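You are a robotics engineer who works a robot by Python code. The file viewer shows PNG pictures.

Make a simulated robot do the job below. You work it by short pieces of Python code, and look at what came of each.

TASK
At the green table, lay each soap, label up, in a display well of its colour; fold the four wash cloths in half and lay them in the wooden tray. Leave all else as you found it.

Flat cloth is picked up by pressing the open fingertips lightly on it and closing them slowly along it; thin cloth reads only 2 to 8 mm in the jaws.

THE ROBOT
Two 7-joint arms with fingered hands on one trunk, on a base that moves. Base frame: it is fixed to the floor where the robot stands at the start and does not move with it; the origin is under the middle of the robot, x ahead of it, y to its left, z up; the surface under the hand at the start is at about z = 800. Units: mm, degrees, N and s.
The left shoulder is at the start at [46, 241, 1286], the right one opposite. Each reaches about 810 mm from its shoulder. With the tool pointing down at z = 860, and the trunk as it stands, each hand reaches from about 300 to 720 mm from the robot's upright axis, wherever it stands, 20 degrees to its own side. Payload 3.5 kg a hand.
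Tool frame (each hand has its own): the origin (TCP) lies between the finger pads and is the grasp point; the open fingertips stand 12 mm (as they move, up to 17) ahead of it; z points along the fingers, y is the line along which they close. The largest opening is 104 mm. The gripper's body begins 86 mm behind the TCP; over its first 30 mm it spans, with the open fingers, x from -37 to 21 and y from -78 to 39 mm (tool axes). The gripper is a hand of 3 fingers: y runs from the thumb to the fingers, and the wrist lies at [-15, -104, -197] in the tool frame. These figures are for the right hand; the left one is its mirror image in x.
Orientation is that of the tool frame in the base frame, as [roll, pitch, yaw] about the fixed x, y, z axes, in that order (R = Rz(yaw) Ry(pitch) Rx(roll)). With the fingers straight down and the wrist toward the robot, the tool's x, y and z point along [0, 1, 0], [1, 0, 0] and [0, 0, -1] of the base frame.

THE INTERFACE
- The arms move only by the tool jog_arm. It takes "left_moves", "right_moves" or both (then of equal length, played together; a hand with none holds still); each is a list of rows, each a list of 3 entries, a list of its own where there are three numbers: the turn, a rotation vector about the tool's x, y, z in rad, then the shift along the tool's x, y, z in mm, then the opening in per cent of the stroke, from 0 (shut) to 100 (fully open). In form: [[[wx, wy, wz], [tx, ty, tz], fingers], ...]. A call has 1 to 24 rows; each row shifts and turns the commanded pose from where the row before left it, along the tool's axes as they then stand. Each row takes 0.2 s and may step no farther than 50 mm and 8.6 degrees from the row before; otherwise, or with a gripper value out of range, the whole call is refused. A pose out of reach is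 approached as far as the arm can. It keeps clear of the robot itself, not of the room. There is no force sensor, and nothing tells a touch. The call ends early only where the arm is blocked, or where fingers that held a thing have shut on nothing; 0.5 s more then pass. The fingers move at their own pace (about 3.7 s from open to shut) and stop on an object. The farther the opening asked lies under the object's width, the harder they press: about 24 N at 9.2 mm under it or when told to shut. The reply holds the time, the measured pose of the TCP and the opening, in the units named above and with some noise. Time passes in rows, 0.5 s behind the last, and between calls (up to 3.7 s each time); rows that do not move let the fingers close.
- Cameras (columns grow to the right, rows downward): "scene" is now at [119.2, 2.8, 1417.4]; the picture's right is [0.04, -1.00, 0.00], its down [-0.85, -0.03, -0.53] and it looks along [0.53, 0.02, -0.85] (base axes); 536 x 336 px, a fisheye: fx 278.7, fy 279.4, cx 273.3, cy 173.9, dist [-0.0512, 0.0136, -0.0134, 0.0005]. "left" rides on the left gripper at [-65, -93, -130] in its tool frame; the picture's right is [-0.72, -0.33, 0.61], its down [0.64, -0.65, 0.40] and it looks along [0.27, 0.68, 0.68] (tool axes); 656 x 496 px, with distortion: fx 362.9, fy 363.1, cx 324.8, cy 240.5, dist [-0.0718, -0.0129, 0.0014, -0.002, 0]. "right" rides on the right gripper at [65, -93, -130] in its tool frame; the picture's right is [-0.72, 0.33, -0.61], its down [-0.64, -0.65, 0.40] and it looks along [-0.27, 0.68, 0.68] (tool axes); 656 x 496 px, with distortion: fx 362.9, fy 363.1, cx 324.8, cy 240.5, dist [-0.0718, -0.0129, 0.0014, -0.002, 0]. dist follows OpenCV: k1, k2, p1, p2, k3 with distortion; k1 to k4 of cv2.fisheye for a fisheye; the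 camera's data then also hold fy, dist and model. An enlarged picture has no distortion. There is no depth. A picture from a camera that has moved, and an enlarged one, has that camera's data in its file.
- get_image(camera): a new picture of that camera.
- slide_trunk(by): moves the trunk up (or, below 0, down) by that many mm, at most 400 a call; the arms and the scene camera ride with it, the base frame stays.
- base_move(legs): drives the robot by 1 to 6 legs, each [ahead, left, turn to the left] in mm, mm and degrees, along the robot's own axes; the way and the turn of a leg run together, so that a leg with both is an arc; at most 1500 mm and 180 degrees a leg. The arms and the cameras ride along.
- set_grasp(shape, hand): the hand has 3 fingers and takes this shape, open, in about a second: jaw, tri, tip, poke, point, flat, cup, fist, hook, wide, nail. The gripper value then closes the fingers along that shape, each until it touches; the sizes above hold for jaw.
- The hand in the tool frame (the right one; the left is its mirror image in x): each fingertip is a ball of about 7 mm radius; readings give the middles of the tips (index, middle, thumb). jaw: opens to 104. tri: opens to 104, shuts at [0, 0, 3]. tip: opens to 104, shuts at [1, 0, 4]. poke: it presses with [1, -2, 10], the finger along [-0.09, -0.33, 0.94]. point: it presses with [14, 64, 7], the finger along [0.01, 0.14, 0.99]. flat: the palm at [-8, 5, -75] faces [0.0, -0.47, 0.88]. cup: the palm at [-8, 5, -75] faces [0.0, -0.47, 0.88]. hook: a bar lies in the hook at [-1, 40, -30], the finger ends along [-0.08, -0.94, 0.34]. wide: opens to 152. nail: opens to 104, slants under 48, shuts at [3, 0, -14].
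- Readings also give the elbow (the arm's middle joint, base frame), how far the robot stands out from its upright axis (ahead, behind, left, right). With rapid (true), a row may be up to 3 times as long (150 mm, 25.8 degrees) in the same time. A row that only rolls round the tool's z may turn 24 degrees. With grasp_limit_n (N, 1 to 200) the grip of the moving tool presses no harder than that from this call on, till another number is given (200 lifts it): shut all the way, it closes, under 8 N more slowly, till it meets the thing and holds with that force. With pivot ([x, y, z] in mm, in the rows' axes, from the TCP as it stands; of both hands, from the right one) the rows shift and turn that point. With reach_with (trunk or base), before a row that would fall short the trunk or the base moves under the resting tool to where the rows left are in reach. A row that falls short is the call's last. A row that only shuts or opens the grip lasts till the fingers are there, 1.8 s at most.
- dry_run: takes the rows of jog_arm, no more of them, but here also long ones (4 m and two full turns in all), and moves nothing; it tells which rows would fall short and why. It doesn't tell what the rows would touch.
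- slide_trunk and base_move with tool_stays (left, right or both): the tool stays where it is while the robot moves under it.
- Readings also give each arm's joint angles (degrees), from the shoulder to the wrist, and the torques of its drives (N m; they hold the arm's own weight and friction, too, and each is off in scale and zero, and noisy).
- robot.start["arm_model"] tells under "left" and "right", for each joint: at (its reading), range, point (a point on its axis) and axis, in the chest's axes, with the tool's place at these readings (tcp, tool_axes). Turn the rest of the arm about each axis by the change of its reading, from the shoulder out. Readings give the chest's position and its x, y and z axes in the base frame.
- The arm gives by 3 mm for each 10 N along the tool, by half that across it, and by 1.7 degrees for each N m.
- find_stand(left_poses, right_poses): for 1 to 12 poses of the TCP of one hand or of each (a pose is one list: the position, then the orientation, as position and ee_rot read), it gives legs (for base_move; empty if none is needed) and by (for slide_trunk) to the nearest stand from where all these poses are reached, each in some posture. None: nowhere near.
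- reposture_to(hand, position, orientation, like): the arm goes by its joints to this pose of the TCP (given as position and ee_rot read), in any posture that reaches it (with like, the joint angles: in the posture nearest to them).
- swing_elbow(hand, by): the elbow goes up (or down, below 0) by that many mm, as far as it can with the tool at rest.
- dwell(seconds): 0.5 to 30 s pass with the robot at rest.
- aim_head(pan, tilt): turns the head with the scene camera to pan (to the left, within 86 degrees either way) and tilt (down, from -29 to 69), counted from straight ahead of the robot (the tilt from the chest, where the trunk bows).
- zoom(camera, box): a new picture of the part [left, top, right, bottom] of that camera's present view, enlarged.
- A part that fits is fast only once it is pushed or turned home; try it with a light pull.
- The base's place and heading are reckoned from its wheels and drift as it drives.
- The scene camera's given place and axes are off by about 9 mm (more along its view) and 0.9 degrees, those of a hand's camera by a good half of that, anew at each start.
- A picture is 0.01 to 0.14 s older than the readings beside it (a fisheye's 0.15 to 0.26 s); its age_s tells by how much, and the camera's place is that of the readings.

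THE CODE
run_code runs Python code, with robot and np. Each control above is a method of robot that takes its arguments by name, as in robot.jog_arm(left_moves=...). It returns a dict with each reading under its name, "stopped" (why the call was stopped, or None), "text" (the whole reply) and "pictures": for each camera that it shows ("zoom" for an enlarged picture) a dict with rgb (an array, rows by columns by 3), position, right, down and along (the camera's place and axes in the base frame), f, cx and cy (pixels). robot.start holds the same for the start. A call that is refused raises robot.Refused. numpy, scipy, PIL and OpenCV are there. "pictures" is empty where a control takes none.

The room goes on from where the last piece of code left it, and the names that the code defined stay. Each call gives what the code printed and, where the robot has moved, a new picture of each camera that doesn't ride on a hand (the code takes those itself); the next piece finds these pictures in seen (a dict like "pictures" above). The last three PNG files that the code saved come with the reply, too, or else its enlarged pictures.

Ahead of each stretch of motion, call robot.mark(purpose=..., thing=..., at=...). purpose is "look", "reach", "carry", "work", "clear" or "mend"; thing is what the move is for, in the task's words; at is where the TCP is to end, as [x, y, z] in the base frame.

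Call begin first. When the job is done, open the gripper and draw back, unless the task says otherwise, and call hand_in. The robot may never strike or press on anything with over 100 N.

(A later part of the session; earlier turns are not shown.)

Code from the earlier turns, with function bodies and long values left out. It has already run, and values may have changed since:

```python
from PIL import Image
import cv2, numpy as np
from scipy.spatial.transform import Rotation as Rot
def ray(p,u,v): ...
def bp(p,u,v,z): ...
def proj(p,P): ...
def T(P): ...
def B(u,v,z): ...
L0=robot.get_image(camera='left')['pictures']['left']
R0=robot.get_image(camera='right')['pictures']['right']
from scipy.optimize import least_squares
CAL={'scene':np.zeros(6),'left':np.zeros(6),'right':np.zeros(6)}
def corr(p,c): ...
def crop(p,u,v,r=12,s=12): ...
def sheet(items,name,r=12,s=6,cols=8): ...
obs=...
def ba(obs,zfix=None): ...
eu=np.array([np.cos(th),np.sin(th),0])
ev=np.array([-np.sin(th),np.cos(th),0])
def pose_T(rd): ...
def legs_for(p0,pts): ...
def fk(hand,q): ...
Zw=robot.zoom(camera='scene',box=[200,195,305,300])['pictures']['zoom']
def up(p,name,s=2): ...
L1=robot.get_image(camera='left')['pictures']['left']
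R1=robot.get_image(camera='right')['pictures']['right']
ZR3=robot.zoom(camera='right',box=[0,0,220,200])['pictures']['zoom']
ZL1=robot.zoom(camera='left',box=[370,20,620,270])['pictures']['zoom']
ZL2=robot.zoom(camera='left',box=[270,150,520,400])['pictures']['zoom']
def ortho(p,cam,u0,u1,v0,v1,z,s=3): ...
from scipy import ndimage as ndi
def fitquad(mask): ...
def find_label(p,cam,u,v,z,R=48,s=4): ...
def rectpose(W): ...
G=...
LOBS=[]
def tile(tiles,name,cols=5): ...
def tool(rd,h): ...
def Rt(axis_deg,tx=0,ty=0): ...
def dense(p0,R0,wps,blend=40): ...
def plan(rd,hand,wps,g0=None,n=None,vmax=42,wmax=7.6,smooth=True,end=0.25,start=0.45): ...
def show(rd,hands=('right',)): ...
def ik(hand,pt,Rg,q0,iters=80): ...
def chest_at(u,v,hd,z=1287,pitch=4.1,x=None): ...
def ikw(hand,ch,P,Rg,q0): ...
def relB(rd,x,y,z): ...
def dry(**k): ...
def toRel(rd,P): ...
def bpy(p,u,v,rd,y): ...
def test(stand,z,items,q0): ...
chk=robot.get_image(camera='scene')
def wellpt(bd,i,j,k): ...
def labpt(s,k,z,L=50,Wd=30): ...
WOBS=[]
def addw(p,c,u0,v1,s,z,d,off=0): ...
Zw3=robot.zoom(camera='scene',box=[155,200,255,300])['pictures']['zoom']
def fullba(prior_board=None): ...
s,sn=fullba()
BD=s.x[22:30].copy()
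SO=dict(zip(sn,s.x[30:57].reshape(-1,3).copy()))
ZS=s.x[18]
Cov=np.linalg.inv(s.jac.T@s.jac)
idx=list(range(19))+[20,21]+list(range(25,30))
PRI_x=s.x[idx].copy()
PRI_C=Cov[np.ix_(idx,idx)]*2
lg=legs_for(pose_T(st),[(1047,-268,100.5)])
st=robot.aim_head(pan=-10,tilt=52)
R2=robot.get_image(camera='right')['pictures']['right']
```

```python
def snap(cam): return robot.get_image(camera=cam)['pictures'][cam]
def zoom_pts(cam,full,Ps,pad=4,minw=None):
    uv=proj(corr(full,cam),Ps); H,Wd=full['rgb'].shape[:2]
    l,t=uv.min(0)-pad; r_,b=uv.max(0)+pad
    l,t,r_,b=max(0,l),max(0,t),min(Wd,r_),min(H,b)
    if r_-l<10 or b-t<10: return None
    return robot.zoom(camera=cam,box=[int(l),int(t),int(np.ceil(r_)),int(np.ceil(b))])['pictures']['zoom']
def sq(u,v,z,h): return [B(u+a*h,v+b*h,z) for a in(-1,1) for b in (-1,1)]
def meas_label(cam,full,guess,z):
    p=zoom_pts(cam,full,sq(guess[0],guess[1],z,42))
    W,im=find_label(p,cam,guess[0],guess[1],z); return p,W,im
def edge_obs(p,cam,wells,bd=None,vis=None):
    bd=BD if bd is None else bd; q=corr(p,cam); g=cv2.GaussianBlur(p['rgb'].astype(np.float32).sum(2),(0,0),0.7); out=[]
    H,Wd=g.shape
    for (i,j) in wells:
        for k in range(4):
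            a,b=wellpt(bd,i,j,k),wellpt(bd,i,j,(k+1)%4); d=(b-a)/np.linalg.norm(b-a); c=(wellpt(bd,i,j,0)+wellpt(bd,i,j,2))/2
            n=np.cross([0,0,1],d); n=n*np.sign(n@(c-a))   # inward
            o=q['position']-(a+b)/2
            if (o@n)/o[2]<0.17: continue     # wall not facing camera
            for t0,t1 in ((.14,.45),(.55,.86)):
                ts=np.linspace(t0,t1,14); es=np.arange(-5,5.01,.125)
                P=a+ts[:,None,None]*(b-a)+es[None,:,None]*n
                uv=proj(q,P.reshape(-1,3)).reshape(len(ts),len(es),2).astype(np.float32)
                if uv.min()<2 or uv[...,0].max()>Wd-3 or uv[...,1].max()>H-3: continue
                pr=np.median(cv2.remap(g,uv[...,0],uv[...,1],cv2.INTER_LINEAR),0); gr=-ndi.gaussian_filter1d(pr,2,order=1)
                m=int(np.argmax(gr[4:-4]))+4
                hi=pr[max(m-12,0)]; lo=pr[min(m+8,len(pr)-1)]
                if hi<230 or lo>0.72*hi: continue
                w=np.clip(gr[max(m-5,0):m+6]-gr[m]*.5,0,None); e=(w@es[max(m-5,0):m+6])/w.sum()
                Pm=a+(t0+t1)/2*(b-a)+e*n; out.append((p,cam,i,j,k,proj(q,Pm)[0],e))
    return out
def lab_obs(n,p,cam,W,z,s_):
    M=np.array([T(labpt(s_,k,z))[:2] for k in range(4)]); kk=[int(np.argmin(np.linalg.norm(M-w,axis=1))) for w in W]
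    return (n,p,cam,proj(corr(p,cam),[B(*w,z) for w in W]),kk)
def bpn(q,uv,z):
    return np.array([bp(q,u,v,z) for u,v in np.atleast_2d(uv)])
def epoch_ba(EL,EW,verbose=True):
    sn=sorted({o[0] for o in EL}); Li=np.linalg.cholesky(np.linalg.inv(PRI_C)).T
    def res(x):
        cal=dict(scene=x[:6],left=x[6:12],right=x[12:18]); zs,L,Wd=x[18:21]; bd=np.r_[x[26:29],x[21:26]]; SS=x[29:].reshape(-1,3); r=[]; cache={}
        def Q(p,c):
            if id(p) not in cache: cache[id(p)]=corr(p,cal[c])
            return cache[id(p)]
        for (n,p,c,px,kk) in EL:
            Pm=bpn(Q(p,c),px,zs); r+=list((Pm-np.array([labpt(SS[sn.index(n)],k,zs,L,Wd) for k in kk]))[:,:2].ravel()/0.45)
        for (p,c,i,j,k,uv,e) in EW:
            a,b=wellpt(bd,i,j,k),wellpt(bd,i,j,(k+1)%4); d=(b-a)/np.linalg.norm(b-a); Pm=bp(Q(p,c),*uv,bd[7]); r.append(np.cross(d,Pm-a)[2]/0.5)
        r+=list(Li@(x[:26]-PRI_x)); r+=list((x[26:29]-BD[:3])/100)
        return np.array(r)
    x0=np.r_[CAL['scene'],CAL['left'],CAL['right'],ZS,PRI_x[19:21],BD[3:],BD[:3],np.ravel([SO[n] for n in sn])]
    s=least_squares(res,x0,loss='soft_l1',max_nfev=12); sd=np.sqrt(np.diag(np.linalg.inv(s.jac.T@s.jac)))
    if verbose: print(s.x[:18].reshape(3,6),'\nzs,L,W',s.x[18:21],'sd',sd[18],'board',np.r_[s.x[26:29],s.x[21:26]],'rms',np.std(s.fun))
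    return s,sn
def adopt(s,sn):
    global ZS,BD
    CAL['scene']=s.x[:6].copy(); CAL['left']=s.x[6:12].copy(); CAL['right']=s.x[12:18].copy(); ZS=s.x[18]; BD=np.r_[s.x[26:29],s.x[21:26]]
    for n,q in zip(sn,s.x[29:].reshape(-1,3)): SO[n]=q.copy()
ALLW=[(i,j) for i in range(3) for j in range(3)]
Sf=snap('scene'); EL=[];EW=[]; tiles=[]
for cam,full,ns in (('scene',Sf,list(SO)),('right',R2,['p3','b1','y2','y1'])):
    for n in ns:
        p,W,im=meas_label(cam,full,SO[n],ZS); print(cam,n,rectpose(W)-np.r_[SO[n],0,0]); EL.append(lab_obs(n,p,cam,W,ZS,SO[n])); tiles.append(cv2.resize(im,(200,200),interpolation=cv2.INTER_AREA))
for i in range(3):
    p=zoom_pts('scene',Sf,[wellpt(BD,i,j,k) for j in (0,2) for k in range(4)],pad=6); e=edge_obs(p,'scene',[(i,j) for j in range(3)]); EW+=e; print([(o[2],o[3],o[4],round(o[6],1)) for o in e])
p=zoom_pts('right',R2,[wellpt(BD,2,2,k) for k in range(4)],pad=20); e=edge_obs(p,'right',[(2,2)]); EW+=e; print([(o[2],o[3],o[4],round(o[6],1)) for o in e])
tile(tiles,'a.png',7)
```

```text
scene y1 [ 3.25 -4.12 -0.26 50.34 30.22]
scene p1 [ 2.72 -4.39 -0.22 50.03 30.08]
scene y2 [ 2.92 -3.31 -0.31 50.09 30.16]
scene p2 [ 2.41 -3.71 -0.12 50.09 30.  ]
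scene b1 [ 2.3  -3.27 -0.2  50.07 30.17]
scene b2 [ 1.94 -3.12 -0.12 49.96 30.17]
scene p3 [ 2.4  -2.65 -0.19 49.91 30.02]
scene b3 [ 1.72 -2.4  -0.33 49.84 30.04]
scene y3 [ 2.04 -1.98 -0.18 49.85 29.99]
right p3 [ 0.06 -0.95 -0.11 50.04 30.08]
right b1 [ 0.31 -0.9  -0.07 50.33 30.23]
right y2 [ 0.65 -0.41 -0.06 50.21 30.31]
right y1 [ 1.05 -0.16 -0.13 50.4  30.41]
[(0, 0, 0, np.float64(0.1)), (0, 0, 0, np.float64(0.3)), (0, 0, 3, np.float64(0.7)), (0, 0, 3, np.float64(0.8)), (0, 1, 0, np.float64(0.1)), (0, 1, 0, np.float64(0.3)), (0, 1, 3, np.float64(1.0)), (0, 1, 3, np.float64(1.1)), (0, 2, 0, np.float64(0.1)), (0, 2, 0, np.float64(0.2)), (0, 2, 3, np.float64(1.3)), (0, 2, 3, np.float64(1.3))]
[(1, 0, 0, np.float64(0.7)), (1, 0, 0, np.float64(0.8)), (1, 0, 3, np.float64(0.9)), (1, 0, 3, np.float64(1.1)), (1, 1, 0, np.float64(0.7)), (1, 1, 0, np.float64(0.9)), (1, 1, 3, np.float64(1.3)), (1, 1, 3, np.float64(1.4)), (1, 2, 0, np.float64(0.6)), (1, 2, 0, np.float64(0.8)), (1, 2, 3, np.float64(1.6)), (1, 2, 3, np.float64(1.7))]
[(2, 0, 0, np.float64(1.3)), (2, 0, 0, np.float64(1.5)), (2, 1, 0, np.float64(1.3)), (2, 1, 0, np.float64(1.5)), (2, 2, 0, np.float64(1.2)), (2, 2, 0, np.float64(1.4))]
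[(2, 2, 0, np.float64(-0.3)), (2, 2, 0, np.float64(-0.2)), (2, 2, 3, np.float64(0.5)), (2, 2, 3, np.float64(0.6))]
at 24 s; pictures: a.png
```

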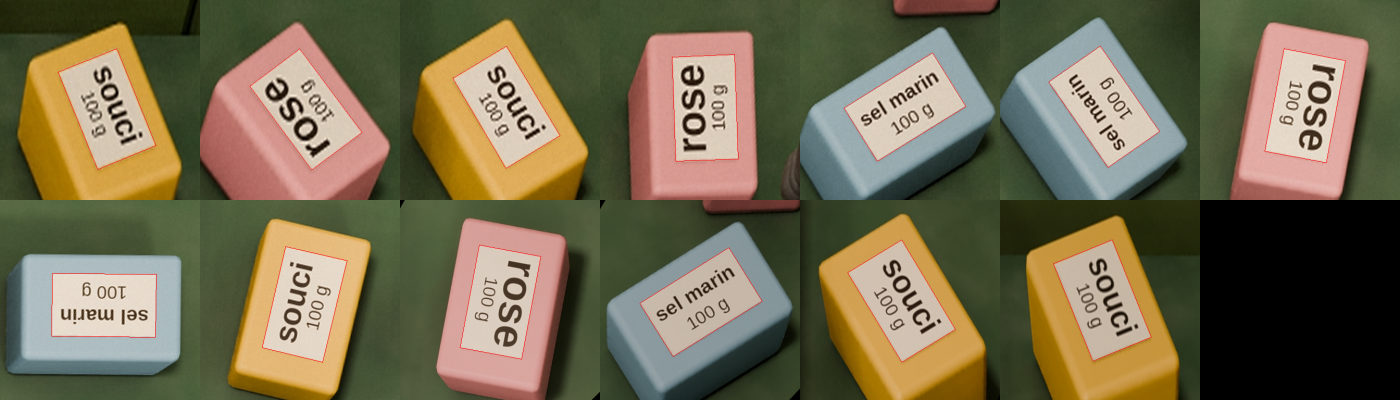

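```python
s,sn=epoch_ba(EL,EW); adopt(s,sn); print({k:v.round(1).tolist() for k,v in SO.items()})
def go(hand,wps,purpose=None,thing=None,check=True,limit=None,**k):
    global st
    rows,pos,rot=plan(st,hand,wps,**k)
    if check:
        for i0 in range(0,1):
            t=dry(**{hand+'_moves':rows[:24]})
            if 'every row' not in t: print('DRY:',t); return False
    if purpose: robot.mark(purpose=purpose,thing=thing,at=pos[-1].tolist())
    for i0 in range(0,len(rows),24):
        kw={hand+'_moves':rows[i0:i0+24]}
        if limit: kw['grasp_limit_n']=limit
        st=robot.jog_arm(**kw)
        if st['stopped']: print('STOPPED',st['stopped']); return False
    p,Rm=tool(st,hand); print(len(rows),'rows; err',p-pos[-1],np.degrees(Rot.from_matrix(Rm.T@rot[-1]).magnitude()).round(2))
    return True
u,v,a=SO['y3']
go('right',[(B(u,v,880),Rt(a+90),72)],'reach','yellow soap'); show(st)
Rf=snap('right'); up(Rf,'a.png')
```

```text
[[ -3.04   1.48  25.39   0.9   -0.59  -0.23]
 [ -0.02  -0.09 -10.04   0.26   0.14   0.24]
 [  2.59   0.19   3.38   0.41   0.1   -0.28]] 
zs,L,W [835.23  50.32  30.3 ] sd 12.023267461276932 board [907.6  209.23  -0.41 108.8   84.52  80.45  54.69 827.15] rms 2.1020967283561762
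{'y1': [1198.9, 666.2, -67.8], 'p1': [1311.6, 608.3, -53.2], 'y2': [1178.1, 510.5, -58.8], 'p2': [1288.1, 462.8, -87.9], 'b1': [1258.7, 353.6, 32.0], 'b2': [1302.1, 239.7, -55.1], 'p3': [1166.8, 232.8, 79.6], 'b3': [1254.0, 67.9, -0.3], 'y3': [1152.2, 68.4, 76.9]}
11 rows; err [ 0.33 -0.33  0.1 ] 0.3
right T [1152.66   68.23  880.1 ] axis 166.9 z [0.003, 0.004, -1.0] w 76.5 q [-0.3, 40.0, -22.1, 125.8, 52.4, -68.3, -29.6] elbow [1456.88 -136.26 1047.  ] tips [[6.0, 44.7, 4.6], [-11.5, 45.6, 4.1], [0.2, -45.0, 3.3]]
t 26.1 stopped None base [1046.38 -265.12  100.4 ] chest [1042.98 -242.21 1287.5 ] pitch 4.1
at 26 s; pictures: scene, a.png
```

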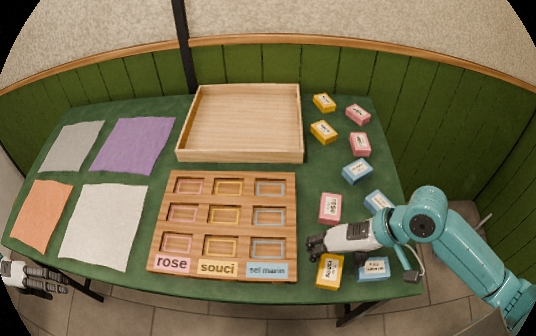

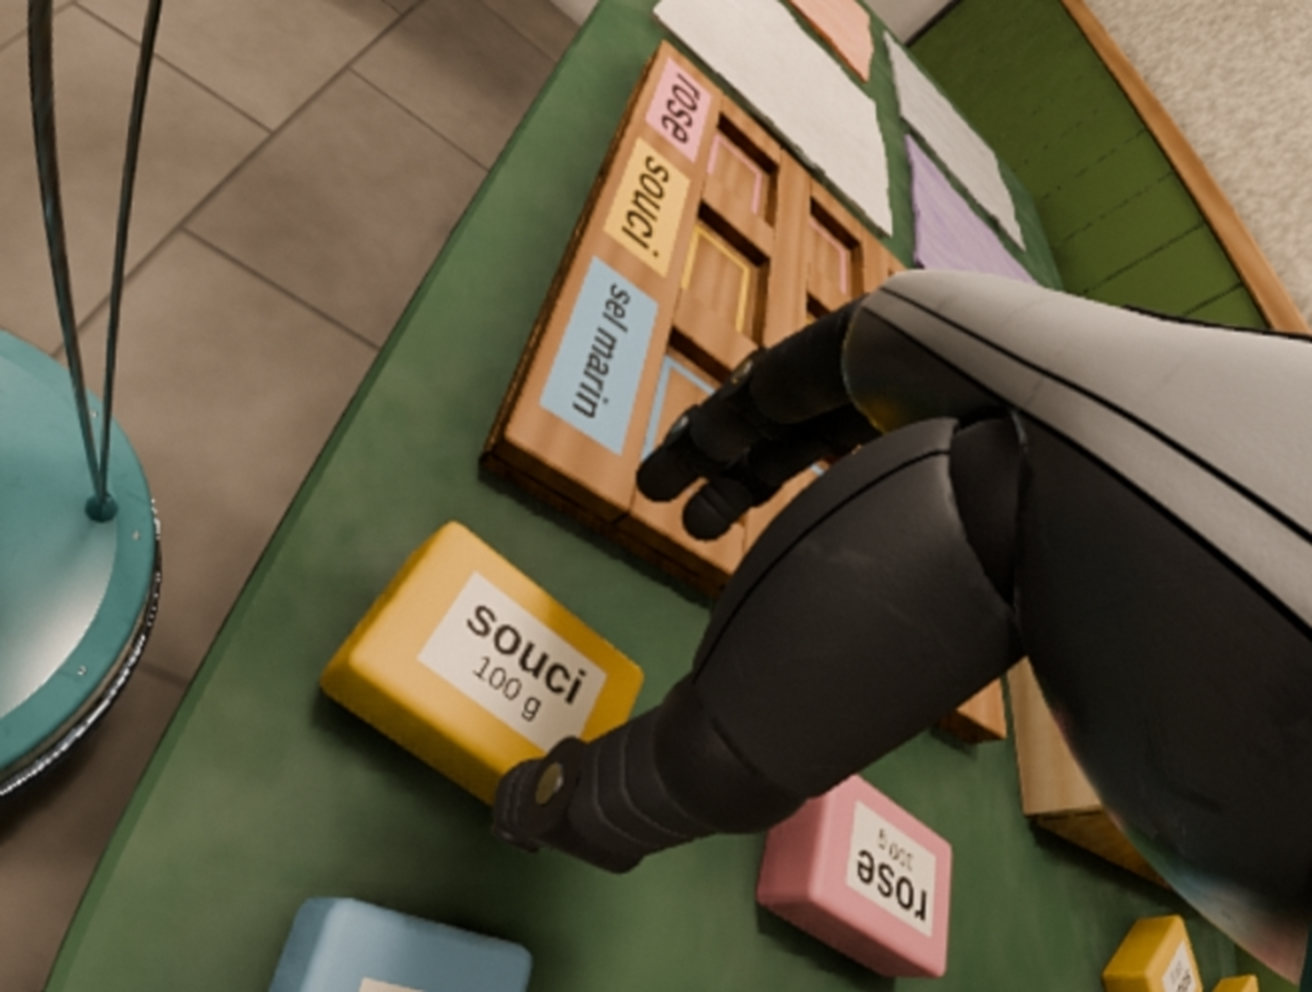

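```python
_ls=least_squares
def least_squares(f,x0,**k):
    s=_ls(lambda d:f(x0+d),np.zeros(len(x0)),method='lm',max_nfev=4000,diff_step=None,x_scale=1.0)
    s.x=x0+s.x; return s
tiles=[]
for n in ('p3','y3'):
    p,W,im=meas_label('right',Rf,SO[n],ZS); print(n,rectpose(W)-np.r_[SO[n],0,0]); EL.append(lab_obs(n,p,'right',W,ZS,SO[n])); tiles.append(im)
p=zoom_pts('right',Rf,[wellpt(BD,i,0,k) for i in (0,1) for k in range(4)],pad=12); e=edge_obs(p,'right',[(0,0),(1,0)]); print([(o[2],o[3],o[4],float(round(o[6],1))) for o in e]); EW+=e
tile(tiles,'a.png',2)
s0,sn0=fullba(); print(s0.x[:18].reshape(3,6)); print(s0.x[18:22],s0.x[22:30],np.std(s0.fun))
Cov=np.linalg.inv(s0.jac.T@s0.jac); print(np.sqrt(np.diag(Cov))[:30])
PRI_x=s0.x[idx].copy(); PRI_C=Cov[np.ix_(idx,idx)]*4
s,sn=epoch_ba(EL,EW); print(dict(zip(sn,s.x[29:].reshape(-1,3).round(1).tolist()))); print(s.fun.round(1))
```

```text
p3 [-1.07 -2.79  0.16 50.6  30.2 ]
y3 [ -6.7   -4.43 -98.48  59.6   55.84]
[(0, 0, 0, 3.7), (0, 0, 0, 3.7), (0, 0, 3, -1.4), (0, 0, 3, -1.6), (1, 0, 0, 3.8), (1, 0, 0, 3.8), (1, 0, 3, -0.9), (1, 0, 3, -1.1)]
[[ -4.05  -1.11  25.15   0.51  -0.23   0.11]
 [  1.7   -0.62 -17.52   0.27  -0.23   0.57]
 [  3.01   1.03   1.45   0.25  -0.    -0.11]]
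[838.8  816.11  49.79  30.01] [908.42 206.87  -0.55 108.49  84.25  80.39  54.36 829.27] 0.5750352293018471
[0.98 1.69 1.62 0.08 0.11 0.1  1.42 1.17 4.   0.13 0.11 0.1  1.44 1.29 4.85 0.09 0.09 0.1  6.48 6.8  0.54 0.33 1.83 5.64 0.14 1.16 0.91 0.86 0.6
 6.59]
[[  3.03 -14.23   6.46   0.54  -0.35  -0.29]
 [-10.35 -10.25 -40.6    0.2    0.36   0.12]
 [ 18.81  -2.56 -17.09   0.56   0.17  -0.6 ]] 
zs,L,W [870.16  49.    30.43] sd 2.4046071589573645 board [917.56 203.17  -0.4  107.6   83.27  79.92  54.01 855.34] rms 4.749014232877043
{'b1': [1262.8, 340.3, 32.3], 'b2': [1305.9, 229.2, -54.8], 'b3': [1259.2, 61.3, -0.3], 'p1': [1314.2, 587.8, -52.9], 'p2': [1291.5, 446.5, -87.7], 'p3': [1174.2, 221.6, 79.9], 'y1': [1203.5, 644.1, -67.6], 'y2': [1183.8, 492.6, -58.6], 'y3': [1158.4, 62.1, 73.5]}
[  1.4  -2.   -0.5  -2.2  -0.7  -1.8   1.2  -1.9   1.1   0.   -1.   -0.5  -1.1   0.    1.    0.5   1.8  -0.3  -0.3  -0.7  -0.6  -0.2   1.2  -0.
   0.9  -0.7  -0.9   0.4  -1.    0.8   0.9  -0.4   0.7  -1.4   0.9  -1.7   0.6   0.3   0.2   0.7   0.9   0.2  -0.9  -0.3  -0.8  -0.1   0.9   0.3
  -0.2   1.7   0.2   1.   -1.9   2.2  -1.9   2.7   0.4   0.9  -0.5  -1.   -0.3  -1.    0.4   1.1   4.1  -6.   -1.3  -2.1  -0.1   2.5   4.9  -1.4
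   1.3   1.4   0.8   0.5  -1.7   2.2  -0.9   3.1  -0.3  -0.9  -0.5  -0.4  -0.9   1.9  -0.7   1.5   0.6  -0.2  -1.6   0.3  -1.6   0.8   0.5   0.4
   0.6   1.5  -1.1   2.6  -1.3   2.2   0.4   1.6   3.4  -4.2   1.9  -5.3  -1.4  -3.1   0.1  -2.1 -24.7  22.8 -11.6  29.6  13.2 -19.5  15.6 -25.9
  -0.4  -0.4   0.7   0.7  -0.3  -0.2   0.5   0.4  -0.3  -0.    0.2   0.1  -0.3  -0.3   0.4   0.2  -0.    0.    0.1  -0.1   0.3   0.4  -0.2  -0.2
  -0.4  -0.4   0.    0.2   0.6   0.5  -2.3  -1.9   1.    1.1   0.9   1.1  -1.5  -0.3   1.6   1.8  -2.   -1.   -2.5  -2.2  -1.5   4.6   0.9  -3.9
  -0.4   1.2  -0.   -0.9  -0.1  -0.9   3.   11.3   3.3   1.   -2.9  -1.1  10.   -2.4   5.2   1.4  -1.    3.2   4.3   2.    0.1  -0.1   0. ]
at 26 s; pictures: a.png
```

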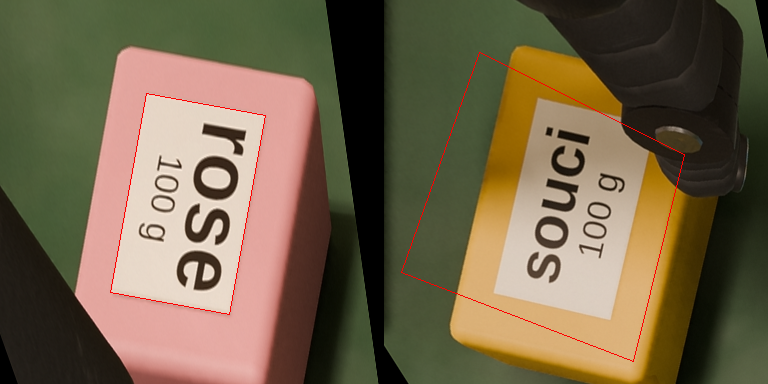

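```python
def label_edges(p,cam,s_,z,rng=7,L=50,Wd=30,draw=True):
    """robust label pose in the table frame at height z; s_ = guess (u,v,ang)"""
    q=corr(p,cam); img=cv2.GaussianBlur(p['rgb'].astype(np.float32),(0,0),0.8); H,Wi=img.shape[:2]; s_=np.array(s_[:3],float)
    for rr in (rng,2.5):
        pts=[]
        for k in range(4):
            a,b=labpt(s_,k,z,L,Wd),labpt(s_,(k+1)%4,z,L,Wd); d=(b-a)/np.linalg.norm(b-a); c=B(s_[0],s_[1],z); n=np.cross([0,0,1],d); n=n*np.sign(n@(a-c))
            nseg=7 if k%2==0 else 4
            for t in np.linspace(.14,.86,nseg):
                ts=t+np.linspace(-.04,.04,7); es=np.arange(-rr-1.5,rr+1.51,.1)
                P=a+ts[:,None,None]*(b-a)+es[None,:,None]*n
                uv=proj(q,P.reshape(-1,3)).reshape(len(ts),len(es),2).astype(np.float32)
                if uv.min()<2 or uv[...,0].max()>Wi-3 or uv[...,1].max()>H-3: continue
                pr=cv2.remap(img,uv[...,0],uv[...,1],cv2.INTER_LINEAR).mean(0); ch=pr/(pr.sum(1,keepdims=True)+1)
                lab=np.array([.37,.333,.297]); dist=np.linalg.norm(ch-lab,axis=1); br=pr.sum(1)
                gr=ndi.gaussian_filter1d(dist,2.5,order=1); gr[ndi.minimum_filter1d(br,21)<0.55*br.max()]=0; gr[:10]=0; gr[-10:]=0
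                m=int(np.argmax(gr))
                if gr[m]<=0 or dist[max(m-9,0)]>0.035 or dist[min(m+9,len(es)-1)]-dist[max(m-9,0)]<0.025 or br.max()<250: continue
                w=np.clip(gr[max(m-6,0):m+7]-gr[m]*.5,0,None); e=(w@es[max(m-6,0):m+7])/w.sum()
                pts.append((k,a+t*(b-a)+e*n))
        def res(x):
            r=[]
            for k,P in pts:
                a,b=labpt(x,k,z,x[3],x[4]),labpt(x,(k+1)%4,z,x[3],x[4]); r.append(np.cross((b-a)/np.linalg.norm(b-a),P-a)[2])
            return np.r_[r,(x[3]-L)*.1,(x[4]-Wd)*.1,(x[:3]-s_)*.005]
        f=_ls(res,np.r_[s_,L,Wd],loss='cauchy',f_scale=1.0 if rr>3 else .3); s_=f.x[:3].copy()
    good=[pt for pt,r_ in zip(pts,f.fun) if abs(r_)<.6]; cnt=[sum(k==kk for k,_ in good) for kk in range(4)]
    im=None
    if draw:
        R_=48; im=ortho(p,cam,s_[0]-R_,s_[0]+R_,s_[1]-R_,s_[1]+R_,z,4)
        for k,P in good:
            t=T(P); cv2.circle(im,(int((t[0]-s_[0]+R_)*4),int((s_[1]+R_-t[1])*4)),2,(255,0,0),-1)
    return f.x,cnt,im
p_y3=EL[-1][1]; EL=EL[:-1]
x,cnt,im=label_edges(p_y3,'right',SO['y3'],ZS); print(x,cnt,x[:3]-SO['y3'])
x2,cnt2,im2=label_edges(EL[-1][1],'right',SO['p3'],ZS); print(x2,cnt2,x2[:3]-SO['p3'])
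x3,cnt3,im3=label_edges(EL[4][1],'scene',SO[EL[4][0]],ZS); print(EL[4][0],x3,cnt3,x3[:3]-SO[EL[4][0]])
tile([im,im2,im3],'a.png',3)
EL.append(lab_obs('y3',p_y3,'right',np.array([T(labpt(x,k,ZS,x[3],x[4]))[:2] for k in range(4)]),ZS,SO['y3']))
s,sn=epoch_ba(EL,EW); print(dict(zip(sn,s.x[29:].reshape(-1,3).round(1).tolist()))); print(s.fun.round(1))
```

```text
[1151.64   64.28   77.11   50.38   30.28] [6, 2, 6, 4] [-0.58 -4.11  0.18]
[1165.7   230.01   79.75   50.94   30.5 ] [7, 4, 7, 4] [-1.07 -2.78  0.19]
b1 [1258.9   353.71   32.14   50.29   30.29] [7, 4, 7, 4] [0.19 0.1  0.13]
Traceback (most recent call last):
  File "code34", line 39, in <module>
    tile([im,im2,im3],'a.png',3)
    ~~~~^^^^^^^^^^^^^^^^^^^^^^^^
  File "code19", line 49, in tile
    Image.fromarray(np.vstack([np.hstack(tiles[i:i+cols]) for i in range(0,len(tiles),cols)])).save(name)
                               ~~~~~~~~~^^^^^^^^^^^^^^^^^
ValueError: all the input array dimensions except for the concatenation axis must match exactly, but along dimension 0, the array at index 0 has size 384 and the array at index 1 has size 385
at 26 s; pictures: none, as the robot has not moved
```

```python
def tile(tiles,name,cols=5,sz=None):
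    sz=sz or tiles[0].shape[0]; tiles=[cv2.resize(t,(sz,sz),interpolation=cv2.INTER_AREA) for t in tiles]
    while len(tiles)%cols: tiles.append(np.zeros_like(tiles[0]))
    Image.fromarray(np.vstack([np.hstack(tiles[i:i+cols]) for i in range(0,len(tiles),cols)])).save(name)
def add_label(n,p,cam,rng=7):
    x,cnt,im=label_edges(p,cam,SO[n],ZS,rng)
    EL.append(lab_obs(n,p,cam,np.array([T(labpt(x,k,ZS,x[3],x[4]))[:2] for k in range(4)]),ZS,x)); return x,cnt,im
add_label('y3',p_y3,'right')
s,sn=epoch_ba(EL,EW); print(dict(zip(sn,s.x[29:].reshape(-1,3).round(1).tolist()))); print(s.fun.round(1))
```

```text
[[ -5.17  -1.5   18.05   0.69  -0.51  -0.26]
 [  0.11   0.03 -21.26  -0.08  -0.56   0.24]
 [  6.35   1.35   0.2    0.6   -0.21  -0.23]] 
zs,L,W [837.86  50.45  30.38] sd 2.4613533225470614 board [904.99 207.67  -0.35 109.88  85.35  81.35  55.1  828.79] rms 0.5605489134486347
{'b1': [1259.0, 352.4, 32.1], 'b2': [1303.2, 238.0, -54.9], 'b3': [1255.3, 65.3, -0.3], 'p1': [1311.6, 607.8, -53.0], 'p2': [1288.3, 462.0, -87.7], 'p3': [1167.0, 230.9, 79.7], 'y1': [1198.0, 665.7, -67.7], 'y2': [1177.6, 509.8, -58.7], 'y3': [1153.0, 65.6, 77.1]}
[ 0.2 -0.3  0.4 -0.4  0.4 -0.6  0.2 -0.8  0.1 -0.1 -0.  -0.1 -0.1  0.2  0.   0.   0.4 -0.5  0.3 -0.4  0.2 -0.2  0.1 -0.5  0.1 -0.2  0.1  0.1 -0.2
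  0.3  0.  -0.2  0.4 -0.2  0.5 -0.1  0.5 -0.1  0.3 -0.1 -0.  -0.1  0.1 -0.1  0.1  0.1 -0.1  0.1  0.2 -0.2  0.3 -0.7 -0.1 -0.5  0.2 -0.2  0.1 -0.1
  0.1 -0.2  0.  -0.1 -0.2  0.3 -0.   0.3 -0.2 -0.2 -0.3  0.  -0.4  0.5 -0.   0.2 -0.1 -0.2 -0.5 -0.1 -0.1  0.3 -0.3  0.1 -0.6  0.1 -0.6  0.1 -0.3
  0.2 -0.3  0.4 -0.4  0.4 -0.3  0.4 -0.1  0.3 -0.3  0.7 -0.3  0.7 -0.3  0.2 -0.3  0.5  0.3  0.3  0.   0.  -0.3  0.4  0.1  0.5  0.  -0.4  0.2 -0.1
  0.4  0.1  0.3 -0.3  0.7  0.6  0.1  0.1  0.1  0.1  0.1  0.1 -0.4 -0.3  0.1  0.1  0.7  0.6  0.  -0.1  0.1  0.1 -0.1 -0.2 -0.2 -0.2 -0.1 -0.1  0.4
  0.4 -0.1  0.  -0.2 -0.4  0.3  0.2 -0.3 -0.4 -0.9 -0.8  0.7  0.7 -0.6 -0.5 -0.4 -0.3 -1.3 -0.5 -1.   0.9 -1.4 -2.4  0.4  0.8 -0.3 -1.  -0.1 -0.9
  0.7  2.6 -3.7  1.4 -0.9 -0.8 -0.9  0.2  0.   0.6  0.5  0.8  1.6 -0.  -0.  -0.   0. ]
at 26 s; pictures: none, as the robot has not moved
```

```python
adopt(s,sn)
def draw_box(im,q,s_,z1,z0,sc=1,col=(255,0,0),L=75,Wd=50):
    for z in (z1,z0):
        uv=proj(q,[labpt(s_,k,z,L,Wd) for k in range(4)]); cv2.polylines(im,[((uv+.5)*sc-.5).round().astype(np.int32)],True,col,1)
def draw_tips(im,q,rd,h,sc=1,col=(0,255,0)):
    p,Rm=tool(rd,h)
    for t in rd[h+'_fingertips']:
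        P=p+Rm@np.array(t); uv=proj(q,P)[0]; r_=7*q['f']/((P-q['position'])@q['along'])
        cv2.circle(im,tuple(((uv+.5)*sc-.5).round().astype(int).tolist()),int(r_*sc),col,1)
pz=robot.zoom(camera='right',box=[140,190,400,450])['pictures']['zoom']
im=cv2.resize(pz['rgb'],None,fx=2,fy=2,interpolation=cv2.INTER_CUBIC); q=corr(pz,'right'); draw_box(im,q,SO['y3'],ZS,ZS-26,2); draw_tips(im,q,st,'right',2); draw_tips(im,pz,st,'right',2,(0,128,255)); Image.fromarray(im).save('a.png')
p=[o for o in EL if o[0]=='p2' and o[2]=='scene'][0][1]
im=cv2.resize(p['rgb'],None,fx=1.5,fy=1.5,interpolation=cv2.INTER_CUBIC); draw_box(im,corr(p,'scene'),SO['p2'],ZS,ZS-26,1.5); Image.fromarray(im).save('b.png')
```

```text
at 26 s; pictures: a.png, b.png
```

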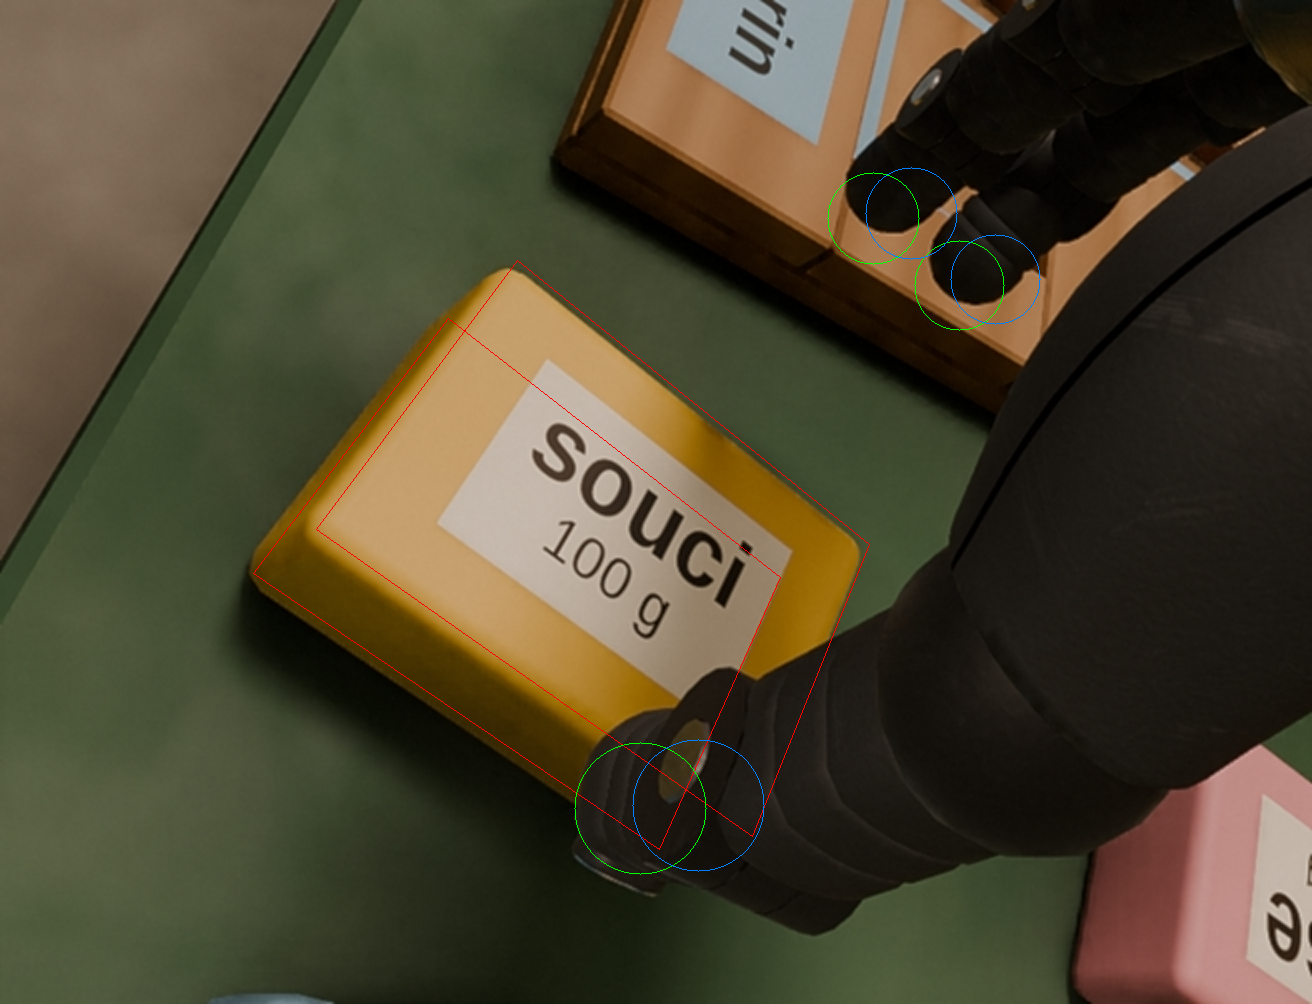

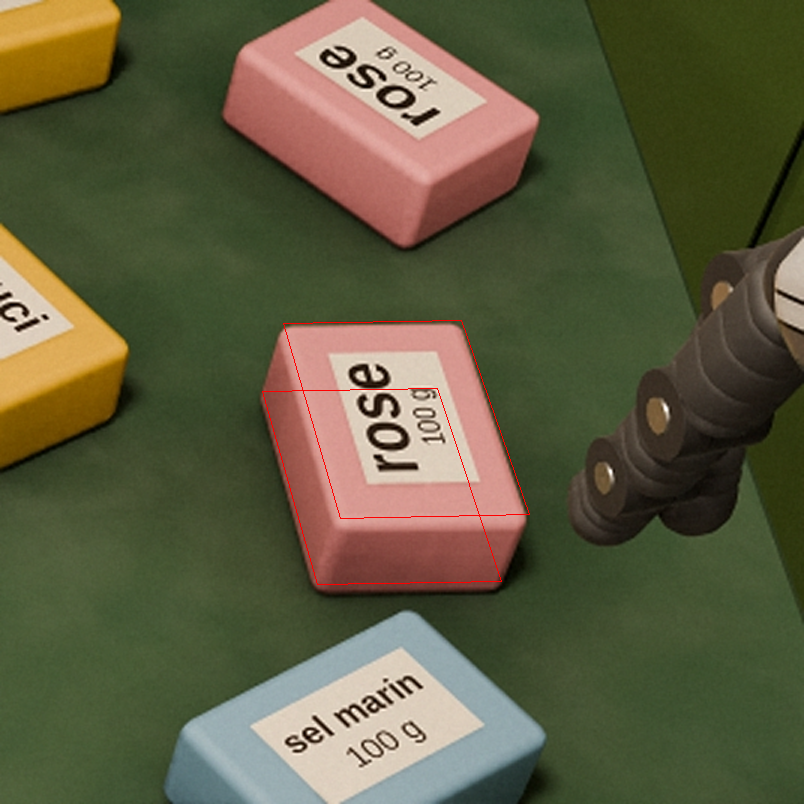

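```python
ZG=ZS-5.5
def shut(hand,g,limit=None,n=1):
    global st
    kw={hand+'_moves':[[[0,0,0],[0,0,0],g]]*n}
    if limit: kw['grasp_limit_n']=limit
    st=robot.jog_arm(**kw); return st
u,v,a=SO['y3']
go('right',[(B(u,v+1,ZG),Rt(a+90),72,22)],check=False)
shut('right',0,limit=12); show(st)
Rg=snap('right'); up(Rg,'a.png',1)
p=zoom_pts('right',Rg,sq(u,v,ZS,42)); x,cnt,im=label_edges(p,'right',SO['y3'],ZS); print(x,cnt,x[:3]-SO['y3']); tile([im],'b.png',1)
```

```text
4 rows; err [-0.72 -0.22 -0.46] 0.32
right T [1152.42   66.13  832.1 ] axis 166.9 z [-0.001, -0.004, -1.0] w 47.4 q [-2.0, 38.0, -25.0, 117.9, 51.2, -61.9, -35.3] elbow [1448.12 -145.86 1039.  ] tips [[6.2, 29.6, 3.4], [-11.5, 29.9, 4.0], [0.1, -31.6, 3.6]]
t 29.4 stopped None base [1046.38 -265.12  100.4 ] chest [1042.85 -242.16 1287.4 ] pitch 4.1
[1153.35   65.41   76.61   50.     30.45] [2, 0, 3, 4] [ 0.37 -0.22 -0.51]
at 29 s; pictures: scene, a.png, b.png
```

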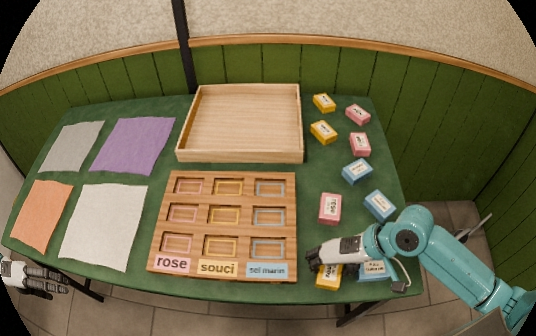

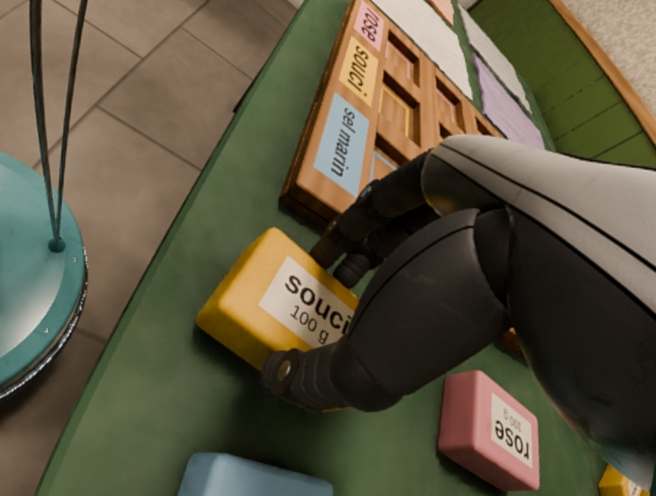

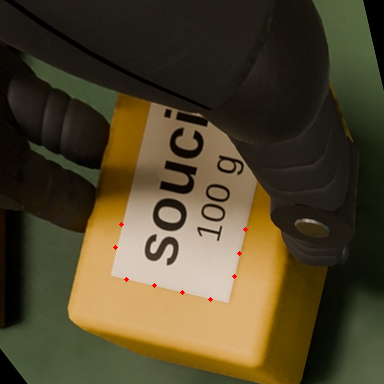

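```python
def wellc(i,j,bd=None):
    bd=BD if bd is None else bd; return T((wellpt(bd,i,j,0)+wellpt(bd,i,j,2))/2)[:2]
def axis_of(rd,h='right'):
    p,Rm=tool(rd,h); return np.degrees(np.arctan2(Rm[:,1]@ev,Rm[:,1]@eu))%360
def r2(a): a=np.radians(a); return np.array([[np.cos(a),-np.sin(a)],[np.sin(a),np.cos(a)]])
def target_for(x,rd,i,j,axis_nom,bd=None):
    """TCP (u,v), axis that puts the soap now at pose x into well i,j"""
    bd=BD if bd is None else bd
    t=T(rd['right_position'])[:2]; ax=axis_of(rd); d=(bd[2]-x[2]); d+=180*round((axis_nom-ax-d)/180)
    return wellc(i,j,bd)+r2(d)@(t-x[:2]), ax+d
HOV=36   # TCP rise over grasp height at the hover above a well
tg,ax=target_for(x,st,1,0,90); print(tg,ax)
t0=T(st['right_position']); a0=axis_of(st)
wp=[(B(t0[0]-4,t0[1]+2,ZG+32),Rt(a0),0,25),(B(t0[0]-60,t0[1]+20,ZG+62),Rt(a0-20),0),(B(tg[0]+40,tg[1]-5,ZG+60),Rt(ax+8),0),(B(*tg,ZG+HOV),Rt(ax),0,30)]
go('right',wp,'carry','yellow soap'); show(st)
Rh=snap('right'); up(Rh,'a.png',1)
```

```text
[904.96 123.39] 89.94218265054826
14 rows; err [-0.32 -0.58  0.24] 0.34
right T [904.91 122.73 868.6 ] axis 90.2 z [-0.002, 0.003, -1.0] w 45.8 q [46.9, -1.7, -82.5, 86.8, 5.0, -95.3, 90.7] elbow [1200.72   17.93 1068.  ] tips [[6.1, 29.7, 3.9], [-11.5, 29.9, 4.0], [0.1, -31.6, 3.6]]
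t 34.5 stopped None base [1046.38 -265.12  100.4 ] chest [1042.99 -241.99 1287.2 ] pitch 4.1
at 34 s; pictures: scene, a.png
```

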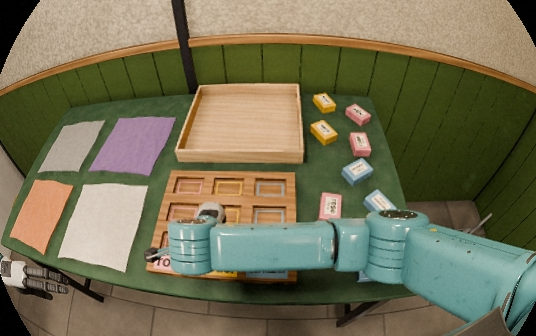

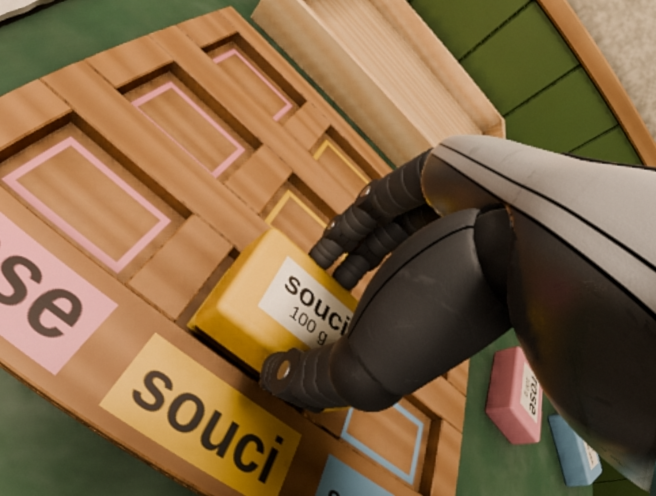

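```python
pg=p
def board_fit(eo,bd=None):
    bd=BD if bd is None else bd
    def res(d):
        b=bd.copy(); b[:3]+=d[:3]; r=[]
        for (p,c,i,j,k,uv,e) in eo:
            a,b2=wellpt(b,i,j,k),wellpt(b,i,j,(k+1)%4); dd=(b2-a)/np.linalg.norm(b2-a); r.append(np.cross(dd,bp(corr(p,c),*uv,b[7])-a)[2])
        return np.r_[r,d[:2]*.02,d[2]*1.0]
    f=_ls(res,np.zeros(3),loss='cauchy',f_scale=.6); b=bd.copy(); b[:3]+=f.x; return b,f.fun[:-3]
zt=st['right_position'][2]+5.7; guess=np.r_[wellc(1,0),0]
ph=zoom_pts('right',Rh,sq(*guess[:2],zt,45)); xh,cnt,im=label_edges(ph,'right',guess,zt,5); print(xh,cnt,xh[:2]-guess[:2])
pw=zoom_pts('right',Rh,[wellpt(BD,i,j,k) for i,j in ((0,0),(1,1),(0,2)) for k in range(4)],pad=10)
eo=edge_obs(pw,'right',[(0,0),(0,1),(0,2),(1,2)]); print([(o[2],o[3],o[4],float(round(o[6],1))) for o in eo])
b,r_=board_fit(eo); print(b[:3]-BD[:3],r_)
o2=ortho(pw,'right',740,980,60,340,BD[7],3)
for (i,j) in ALLW:
    cv2.polylines(o2,[np.array([[(T(wellpt(BD,i,j,k))[0]-740)*3,(340-T(wellpt(BD,i,j,k))[1])*3] for k in range(4)]).round().astype(np.int32)],True,(0,255,0),1)
Image.fromarray(o2).save('a.png'); tile([im],'b.png',1)
Image.fromarray(np.hstack([Rg['rgb'][200:430,170:400],Rh['rgb'][200:430,170:400]])).resize((1380,690),Image.LANCZOS).save('c.png')
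```

```text
[906.42 119.72  -0.15  50.    30.64] [4, 0, 3, 4] [ 1.95 -2.6 ]
[(0, 0, 0, -1.9), (0, 0, 0, -1.9), (0, 0, 3, -0.3), (0, 1, 0, -1.9), (0, 1, 0, -1.8), (0, 1, 3, -0.4), (0, 1, 3, -0.4), (0, 2, 0, -1.9), (0, 2, 0, -1.7), (0, 2, 3, -0.5), (0, 2, 3, -0.5), (1, 2, 0, -1.5)]
[-0.38  1.8   0.  ] [ 0.12  0.07 -0.14  0.06 -0.03 -0.04 -0.01  0.07 -0.06  0.08  0.12 -0.3 ]
at 34 s; pictures: a.png, b.png, c.png
```

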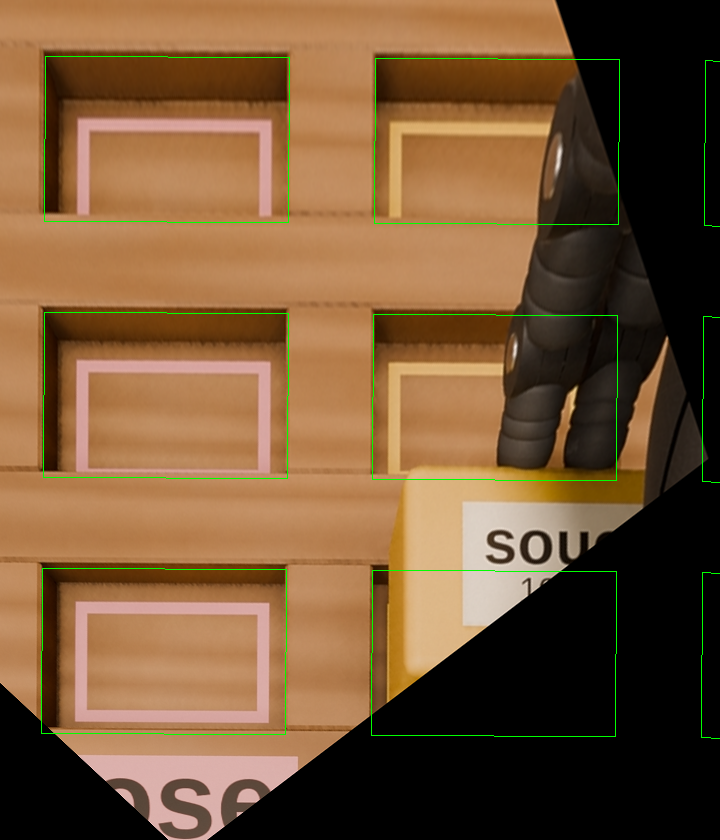

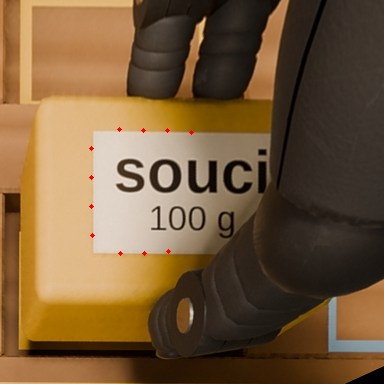

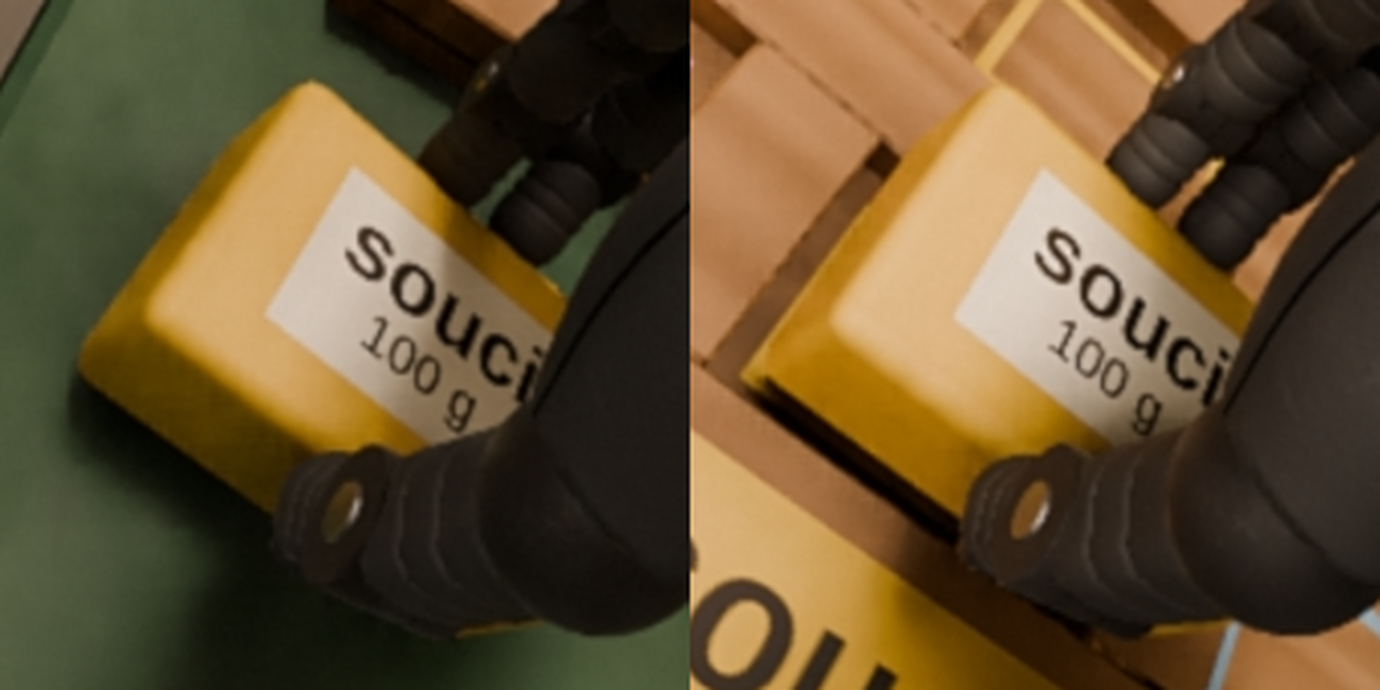

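```python
p_,R_=tool(st,'right')
for nm,q in [('Rh',Rh),('ph',ph),('pw',pw)]+[('n%d'%i,snap('right')) for i in range(4)]:
    Rm=np.stack([q['right'],q['down'],q['along']],1)
    print(nm,R_.T@(q['position']-p_),np.round((R_.T@Rm).T.ravel(),4).tolist(),q['age_s'])
print(T(Rg['position']),T(pg['position']),T(Rh['position']))
p0_,R0_=tool(robot.start,'right'); Rm=np.stack([R0['right'],R0['down'],R0['along']],1); print(R0_.T@(R0['position']-p0_),np.round((R0_.T@Rm).T.ravel(),4).tolist())
print(x,xh,zt)
```

```text
Rh [  64.56  -95.16 -130.24] [-0.7192, 0.3268, -0.6131, -0.6411, -0.652, 0.4047, -0.2674, 0.6842, 0.6785] 0.077
ph [  64.56  -95.16 -130.24] [-0.7192, 0.3268, -0.6131, -0.6411, -0.652, 0.4047, -0.2674, 0.6842, 0.6785] 0.077
pw [  64.56  -95.16 -130.24] [-0.7192, 0.3268, -0.6131, -0.6411, -0.652, 0.4047, -0.2674, 0.6842, 0.6785] 0.077
n0 [  64.56  -95.16 -130.24] [-0.7192, 0.3268, -0.6131, -0.6411, -0.652, 0.4047, -0.2674, 0.6842, 0.6785] 0.077
n1 [  64.56  -95.16 -130.24] [-0.7192, 0.3268, -0.6131, -0.6411, -0.652, 0.4047, -0.2674, 0.6842, 0.6785] 0.077
n2 [  64.56  -95.16 -130.24] [-0.7192, 0.3268, -0.6131, -0.6411, -0.652, 0.4047, -0.2674, 0.6842, 0.6785] 0.077
n3 [  64.56  -95.16 -130.24] [-0.7192, 0.3268, -0.6131, -0.6411, -0.652, 0.4047, -0.2674, 0.6842, 0.6785] 0.077
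[1228.33  -19.74  962.8 ] [1228.33  -19.74  962.8 ] [841.15  27.12 998.9 ]
[  63.1  -93.9 -130.2] [-0.7188, 0.3265, -0.6137, -0.6411, -0.6528, 0.4036, -0.2689, 0.6835, 0.6786]
[1153.35   65.41   76.61   50.     30.45] [906.42 119.72  -0.15  50.    30.64] 874.3000000000001
at 34 s; pictures: none, as the robot has not moved
```

```python
def off(q,pos,rot,h):
    Rm=Rot.from_euler('xyz',rot,degrees=True).as_matrix() if np.ndim(rot)==1 else rot
    m=np.array([65 if h=='right' else -65,-93,-130.]); d=q['position']-np.array(pos)-Rm@m; return d,Rm.T@d
def offc(q,pos,h):
    # tool rotation from the camera axes
    Mc=np.array([[-0.7190,0.3266,-0.6134],[-0.6411,-0.6524,0.4041],[-0.2682,0.6838,0.6786]]).T
    Rc=np.stack([q['right'],q['down'],q['along']],1); return off(q,pos,Rc@Mc.T,h)
print('R0',off(R0,robot.start['right_position'],[180,0,90],'right'))
print('L0',off(L0,robot.start['left_position'],[180,0,90],'left'))
print('R1',off(R1,[1441.5,-954.6,1014.5],[180,0,153.3],'right'))
print('L1',off(L1,[1051.0,-791.8,1023.8],[180,0,153.3],'left'))
print('R2',offc(R2,B(1258.48,198.12,1014.1),'right'))
print('Rf',offc(Rf,B(1152.66,68.23,880.1),'right'))
print('Rg',offc(Rg,B(1152.42,66.13,832.1),'right'))
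print('Rh',offc(Rh,st['right_position'],'right'))
Lx=snap('left'); print('L',off(Lx,st['left_position'],st['left_ee_rot'],'left'))
```

```text
R0 (array([-0.9, -1.9,  0.2]), array([-1.9, -0.9, -0.2]))
L0 (array([-0.3,  0.5,  0.2]), array([ 0.5, -0.3, -0.2]))
R1 (array([-0.64, -2.12,  0.2 ]), array([-0.38, -2.19, -0.2 ]))
L1 (array([-0.38,  0.59,  0.2 ]), array([ 0.61,  0.35, -0.2 ]))
R2 (array([-0.83, -2.12,  0.63]), array([ 0.28, -2.26, -0.63]))
Rf (array([-0.43, -1.92,  0.52]), array([ 1.77, -0.84, -0.53]))
Rg (array([-0.56, -1.81,  0.31]), array([ 1.77, -0.68, -0.31]))
Rh (array([-0.6 , -2.02,  0.22]), array([-0.3 , -2.08, -0.23]))
L (array([-0.01,  0.91,  0.52]), array([ 0.9 ,  0.12, -0.53]))
at 34 s; pictures: none, as the robot has not moved
```

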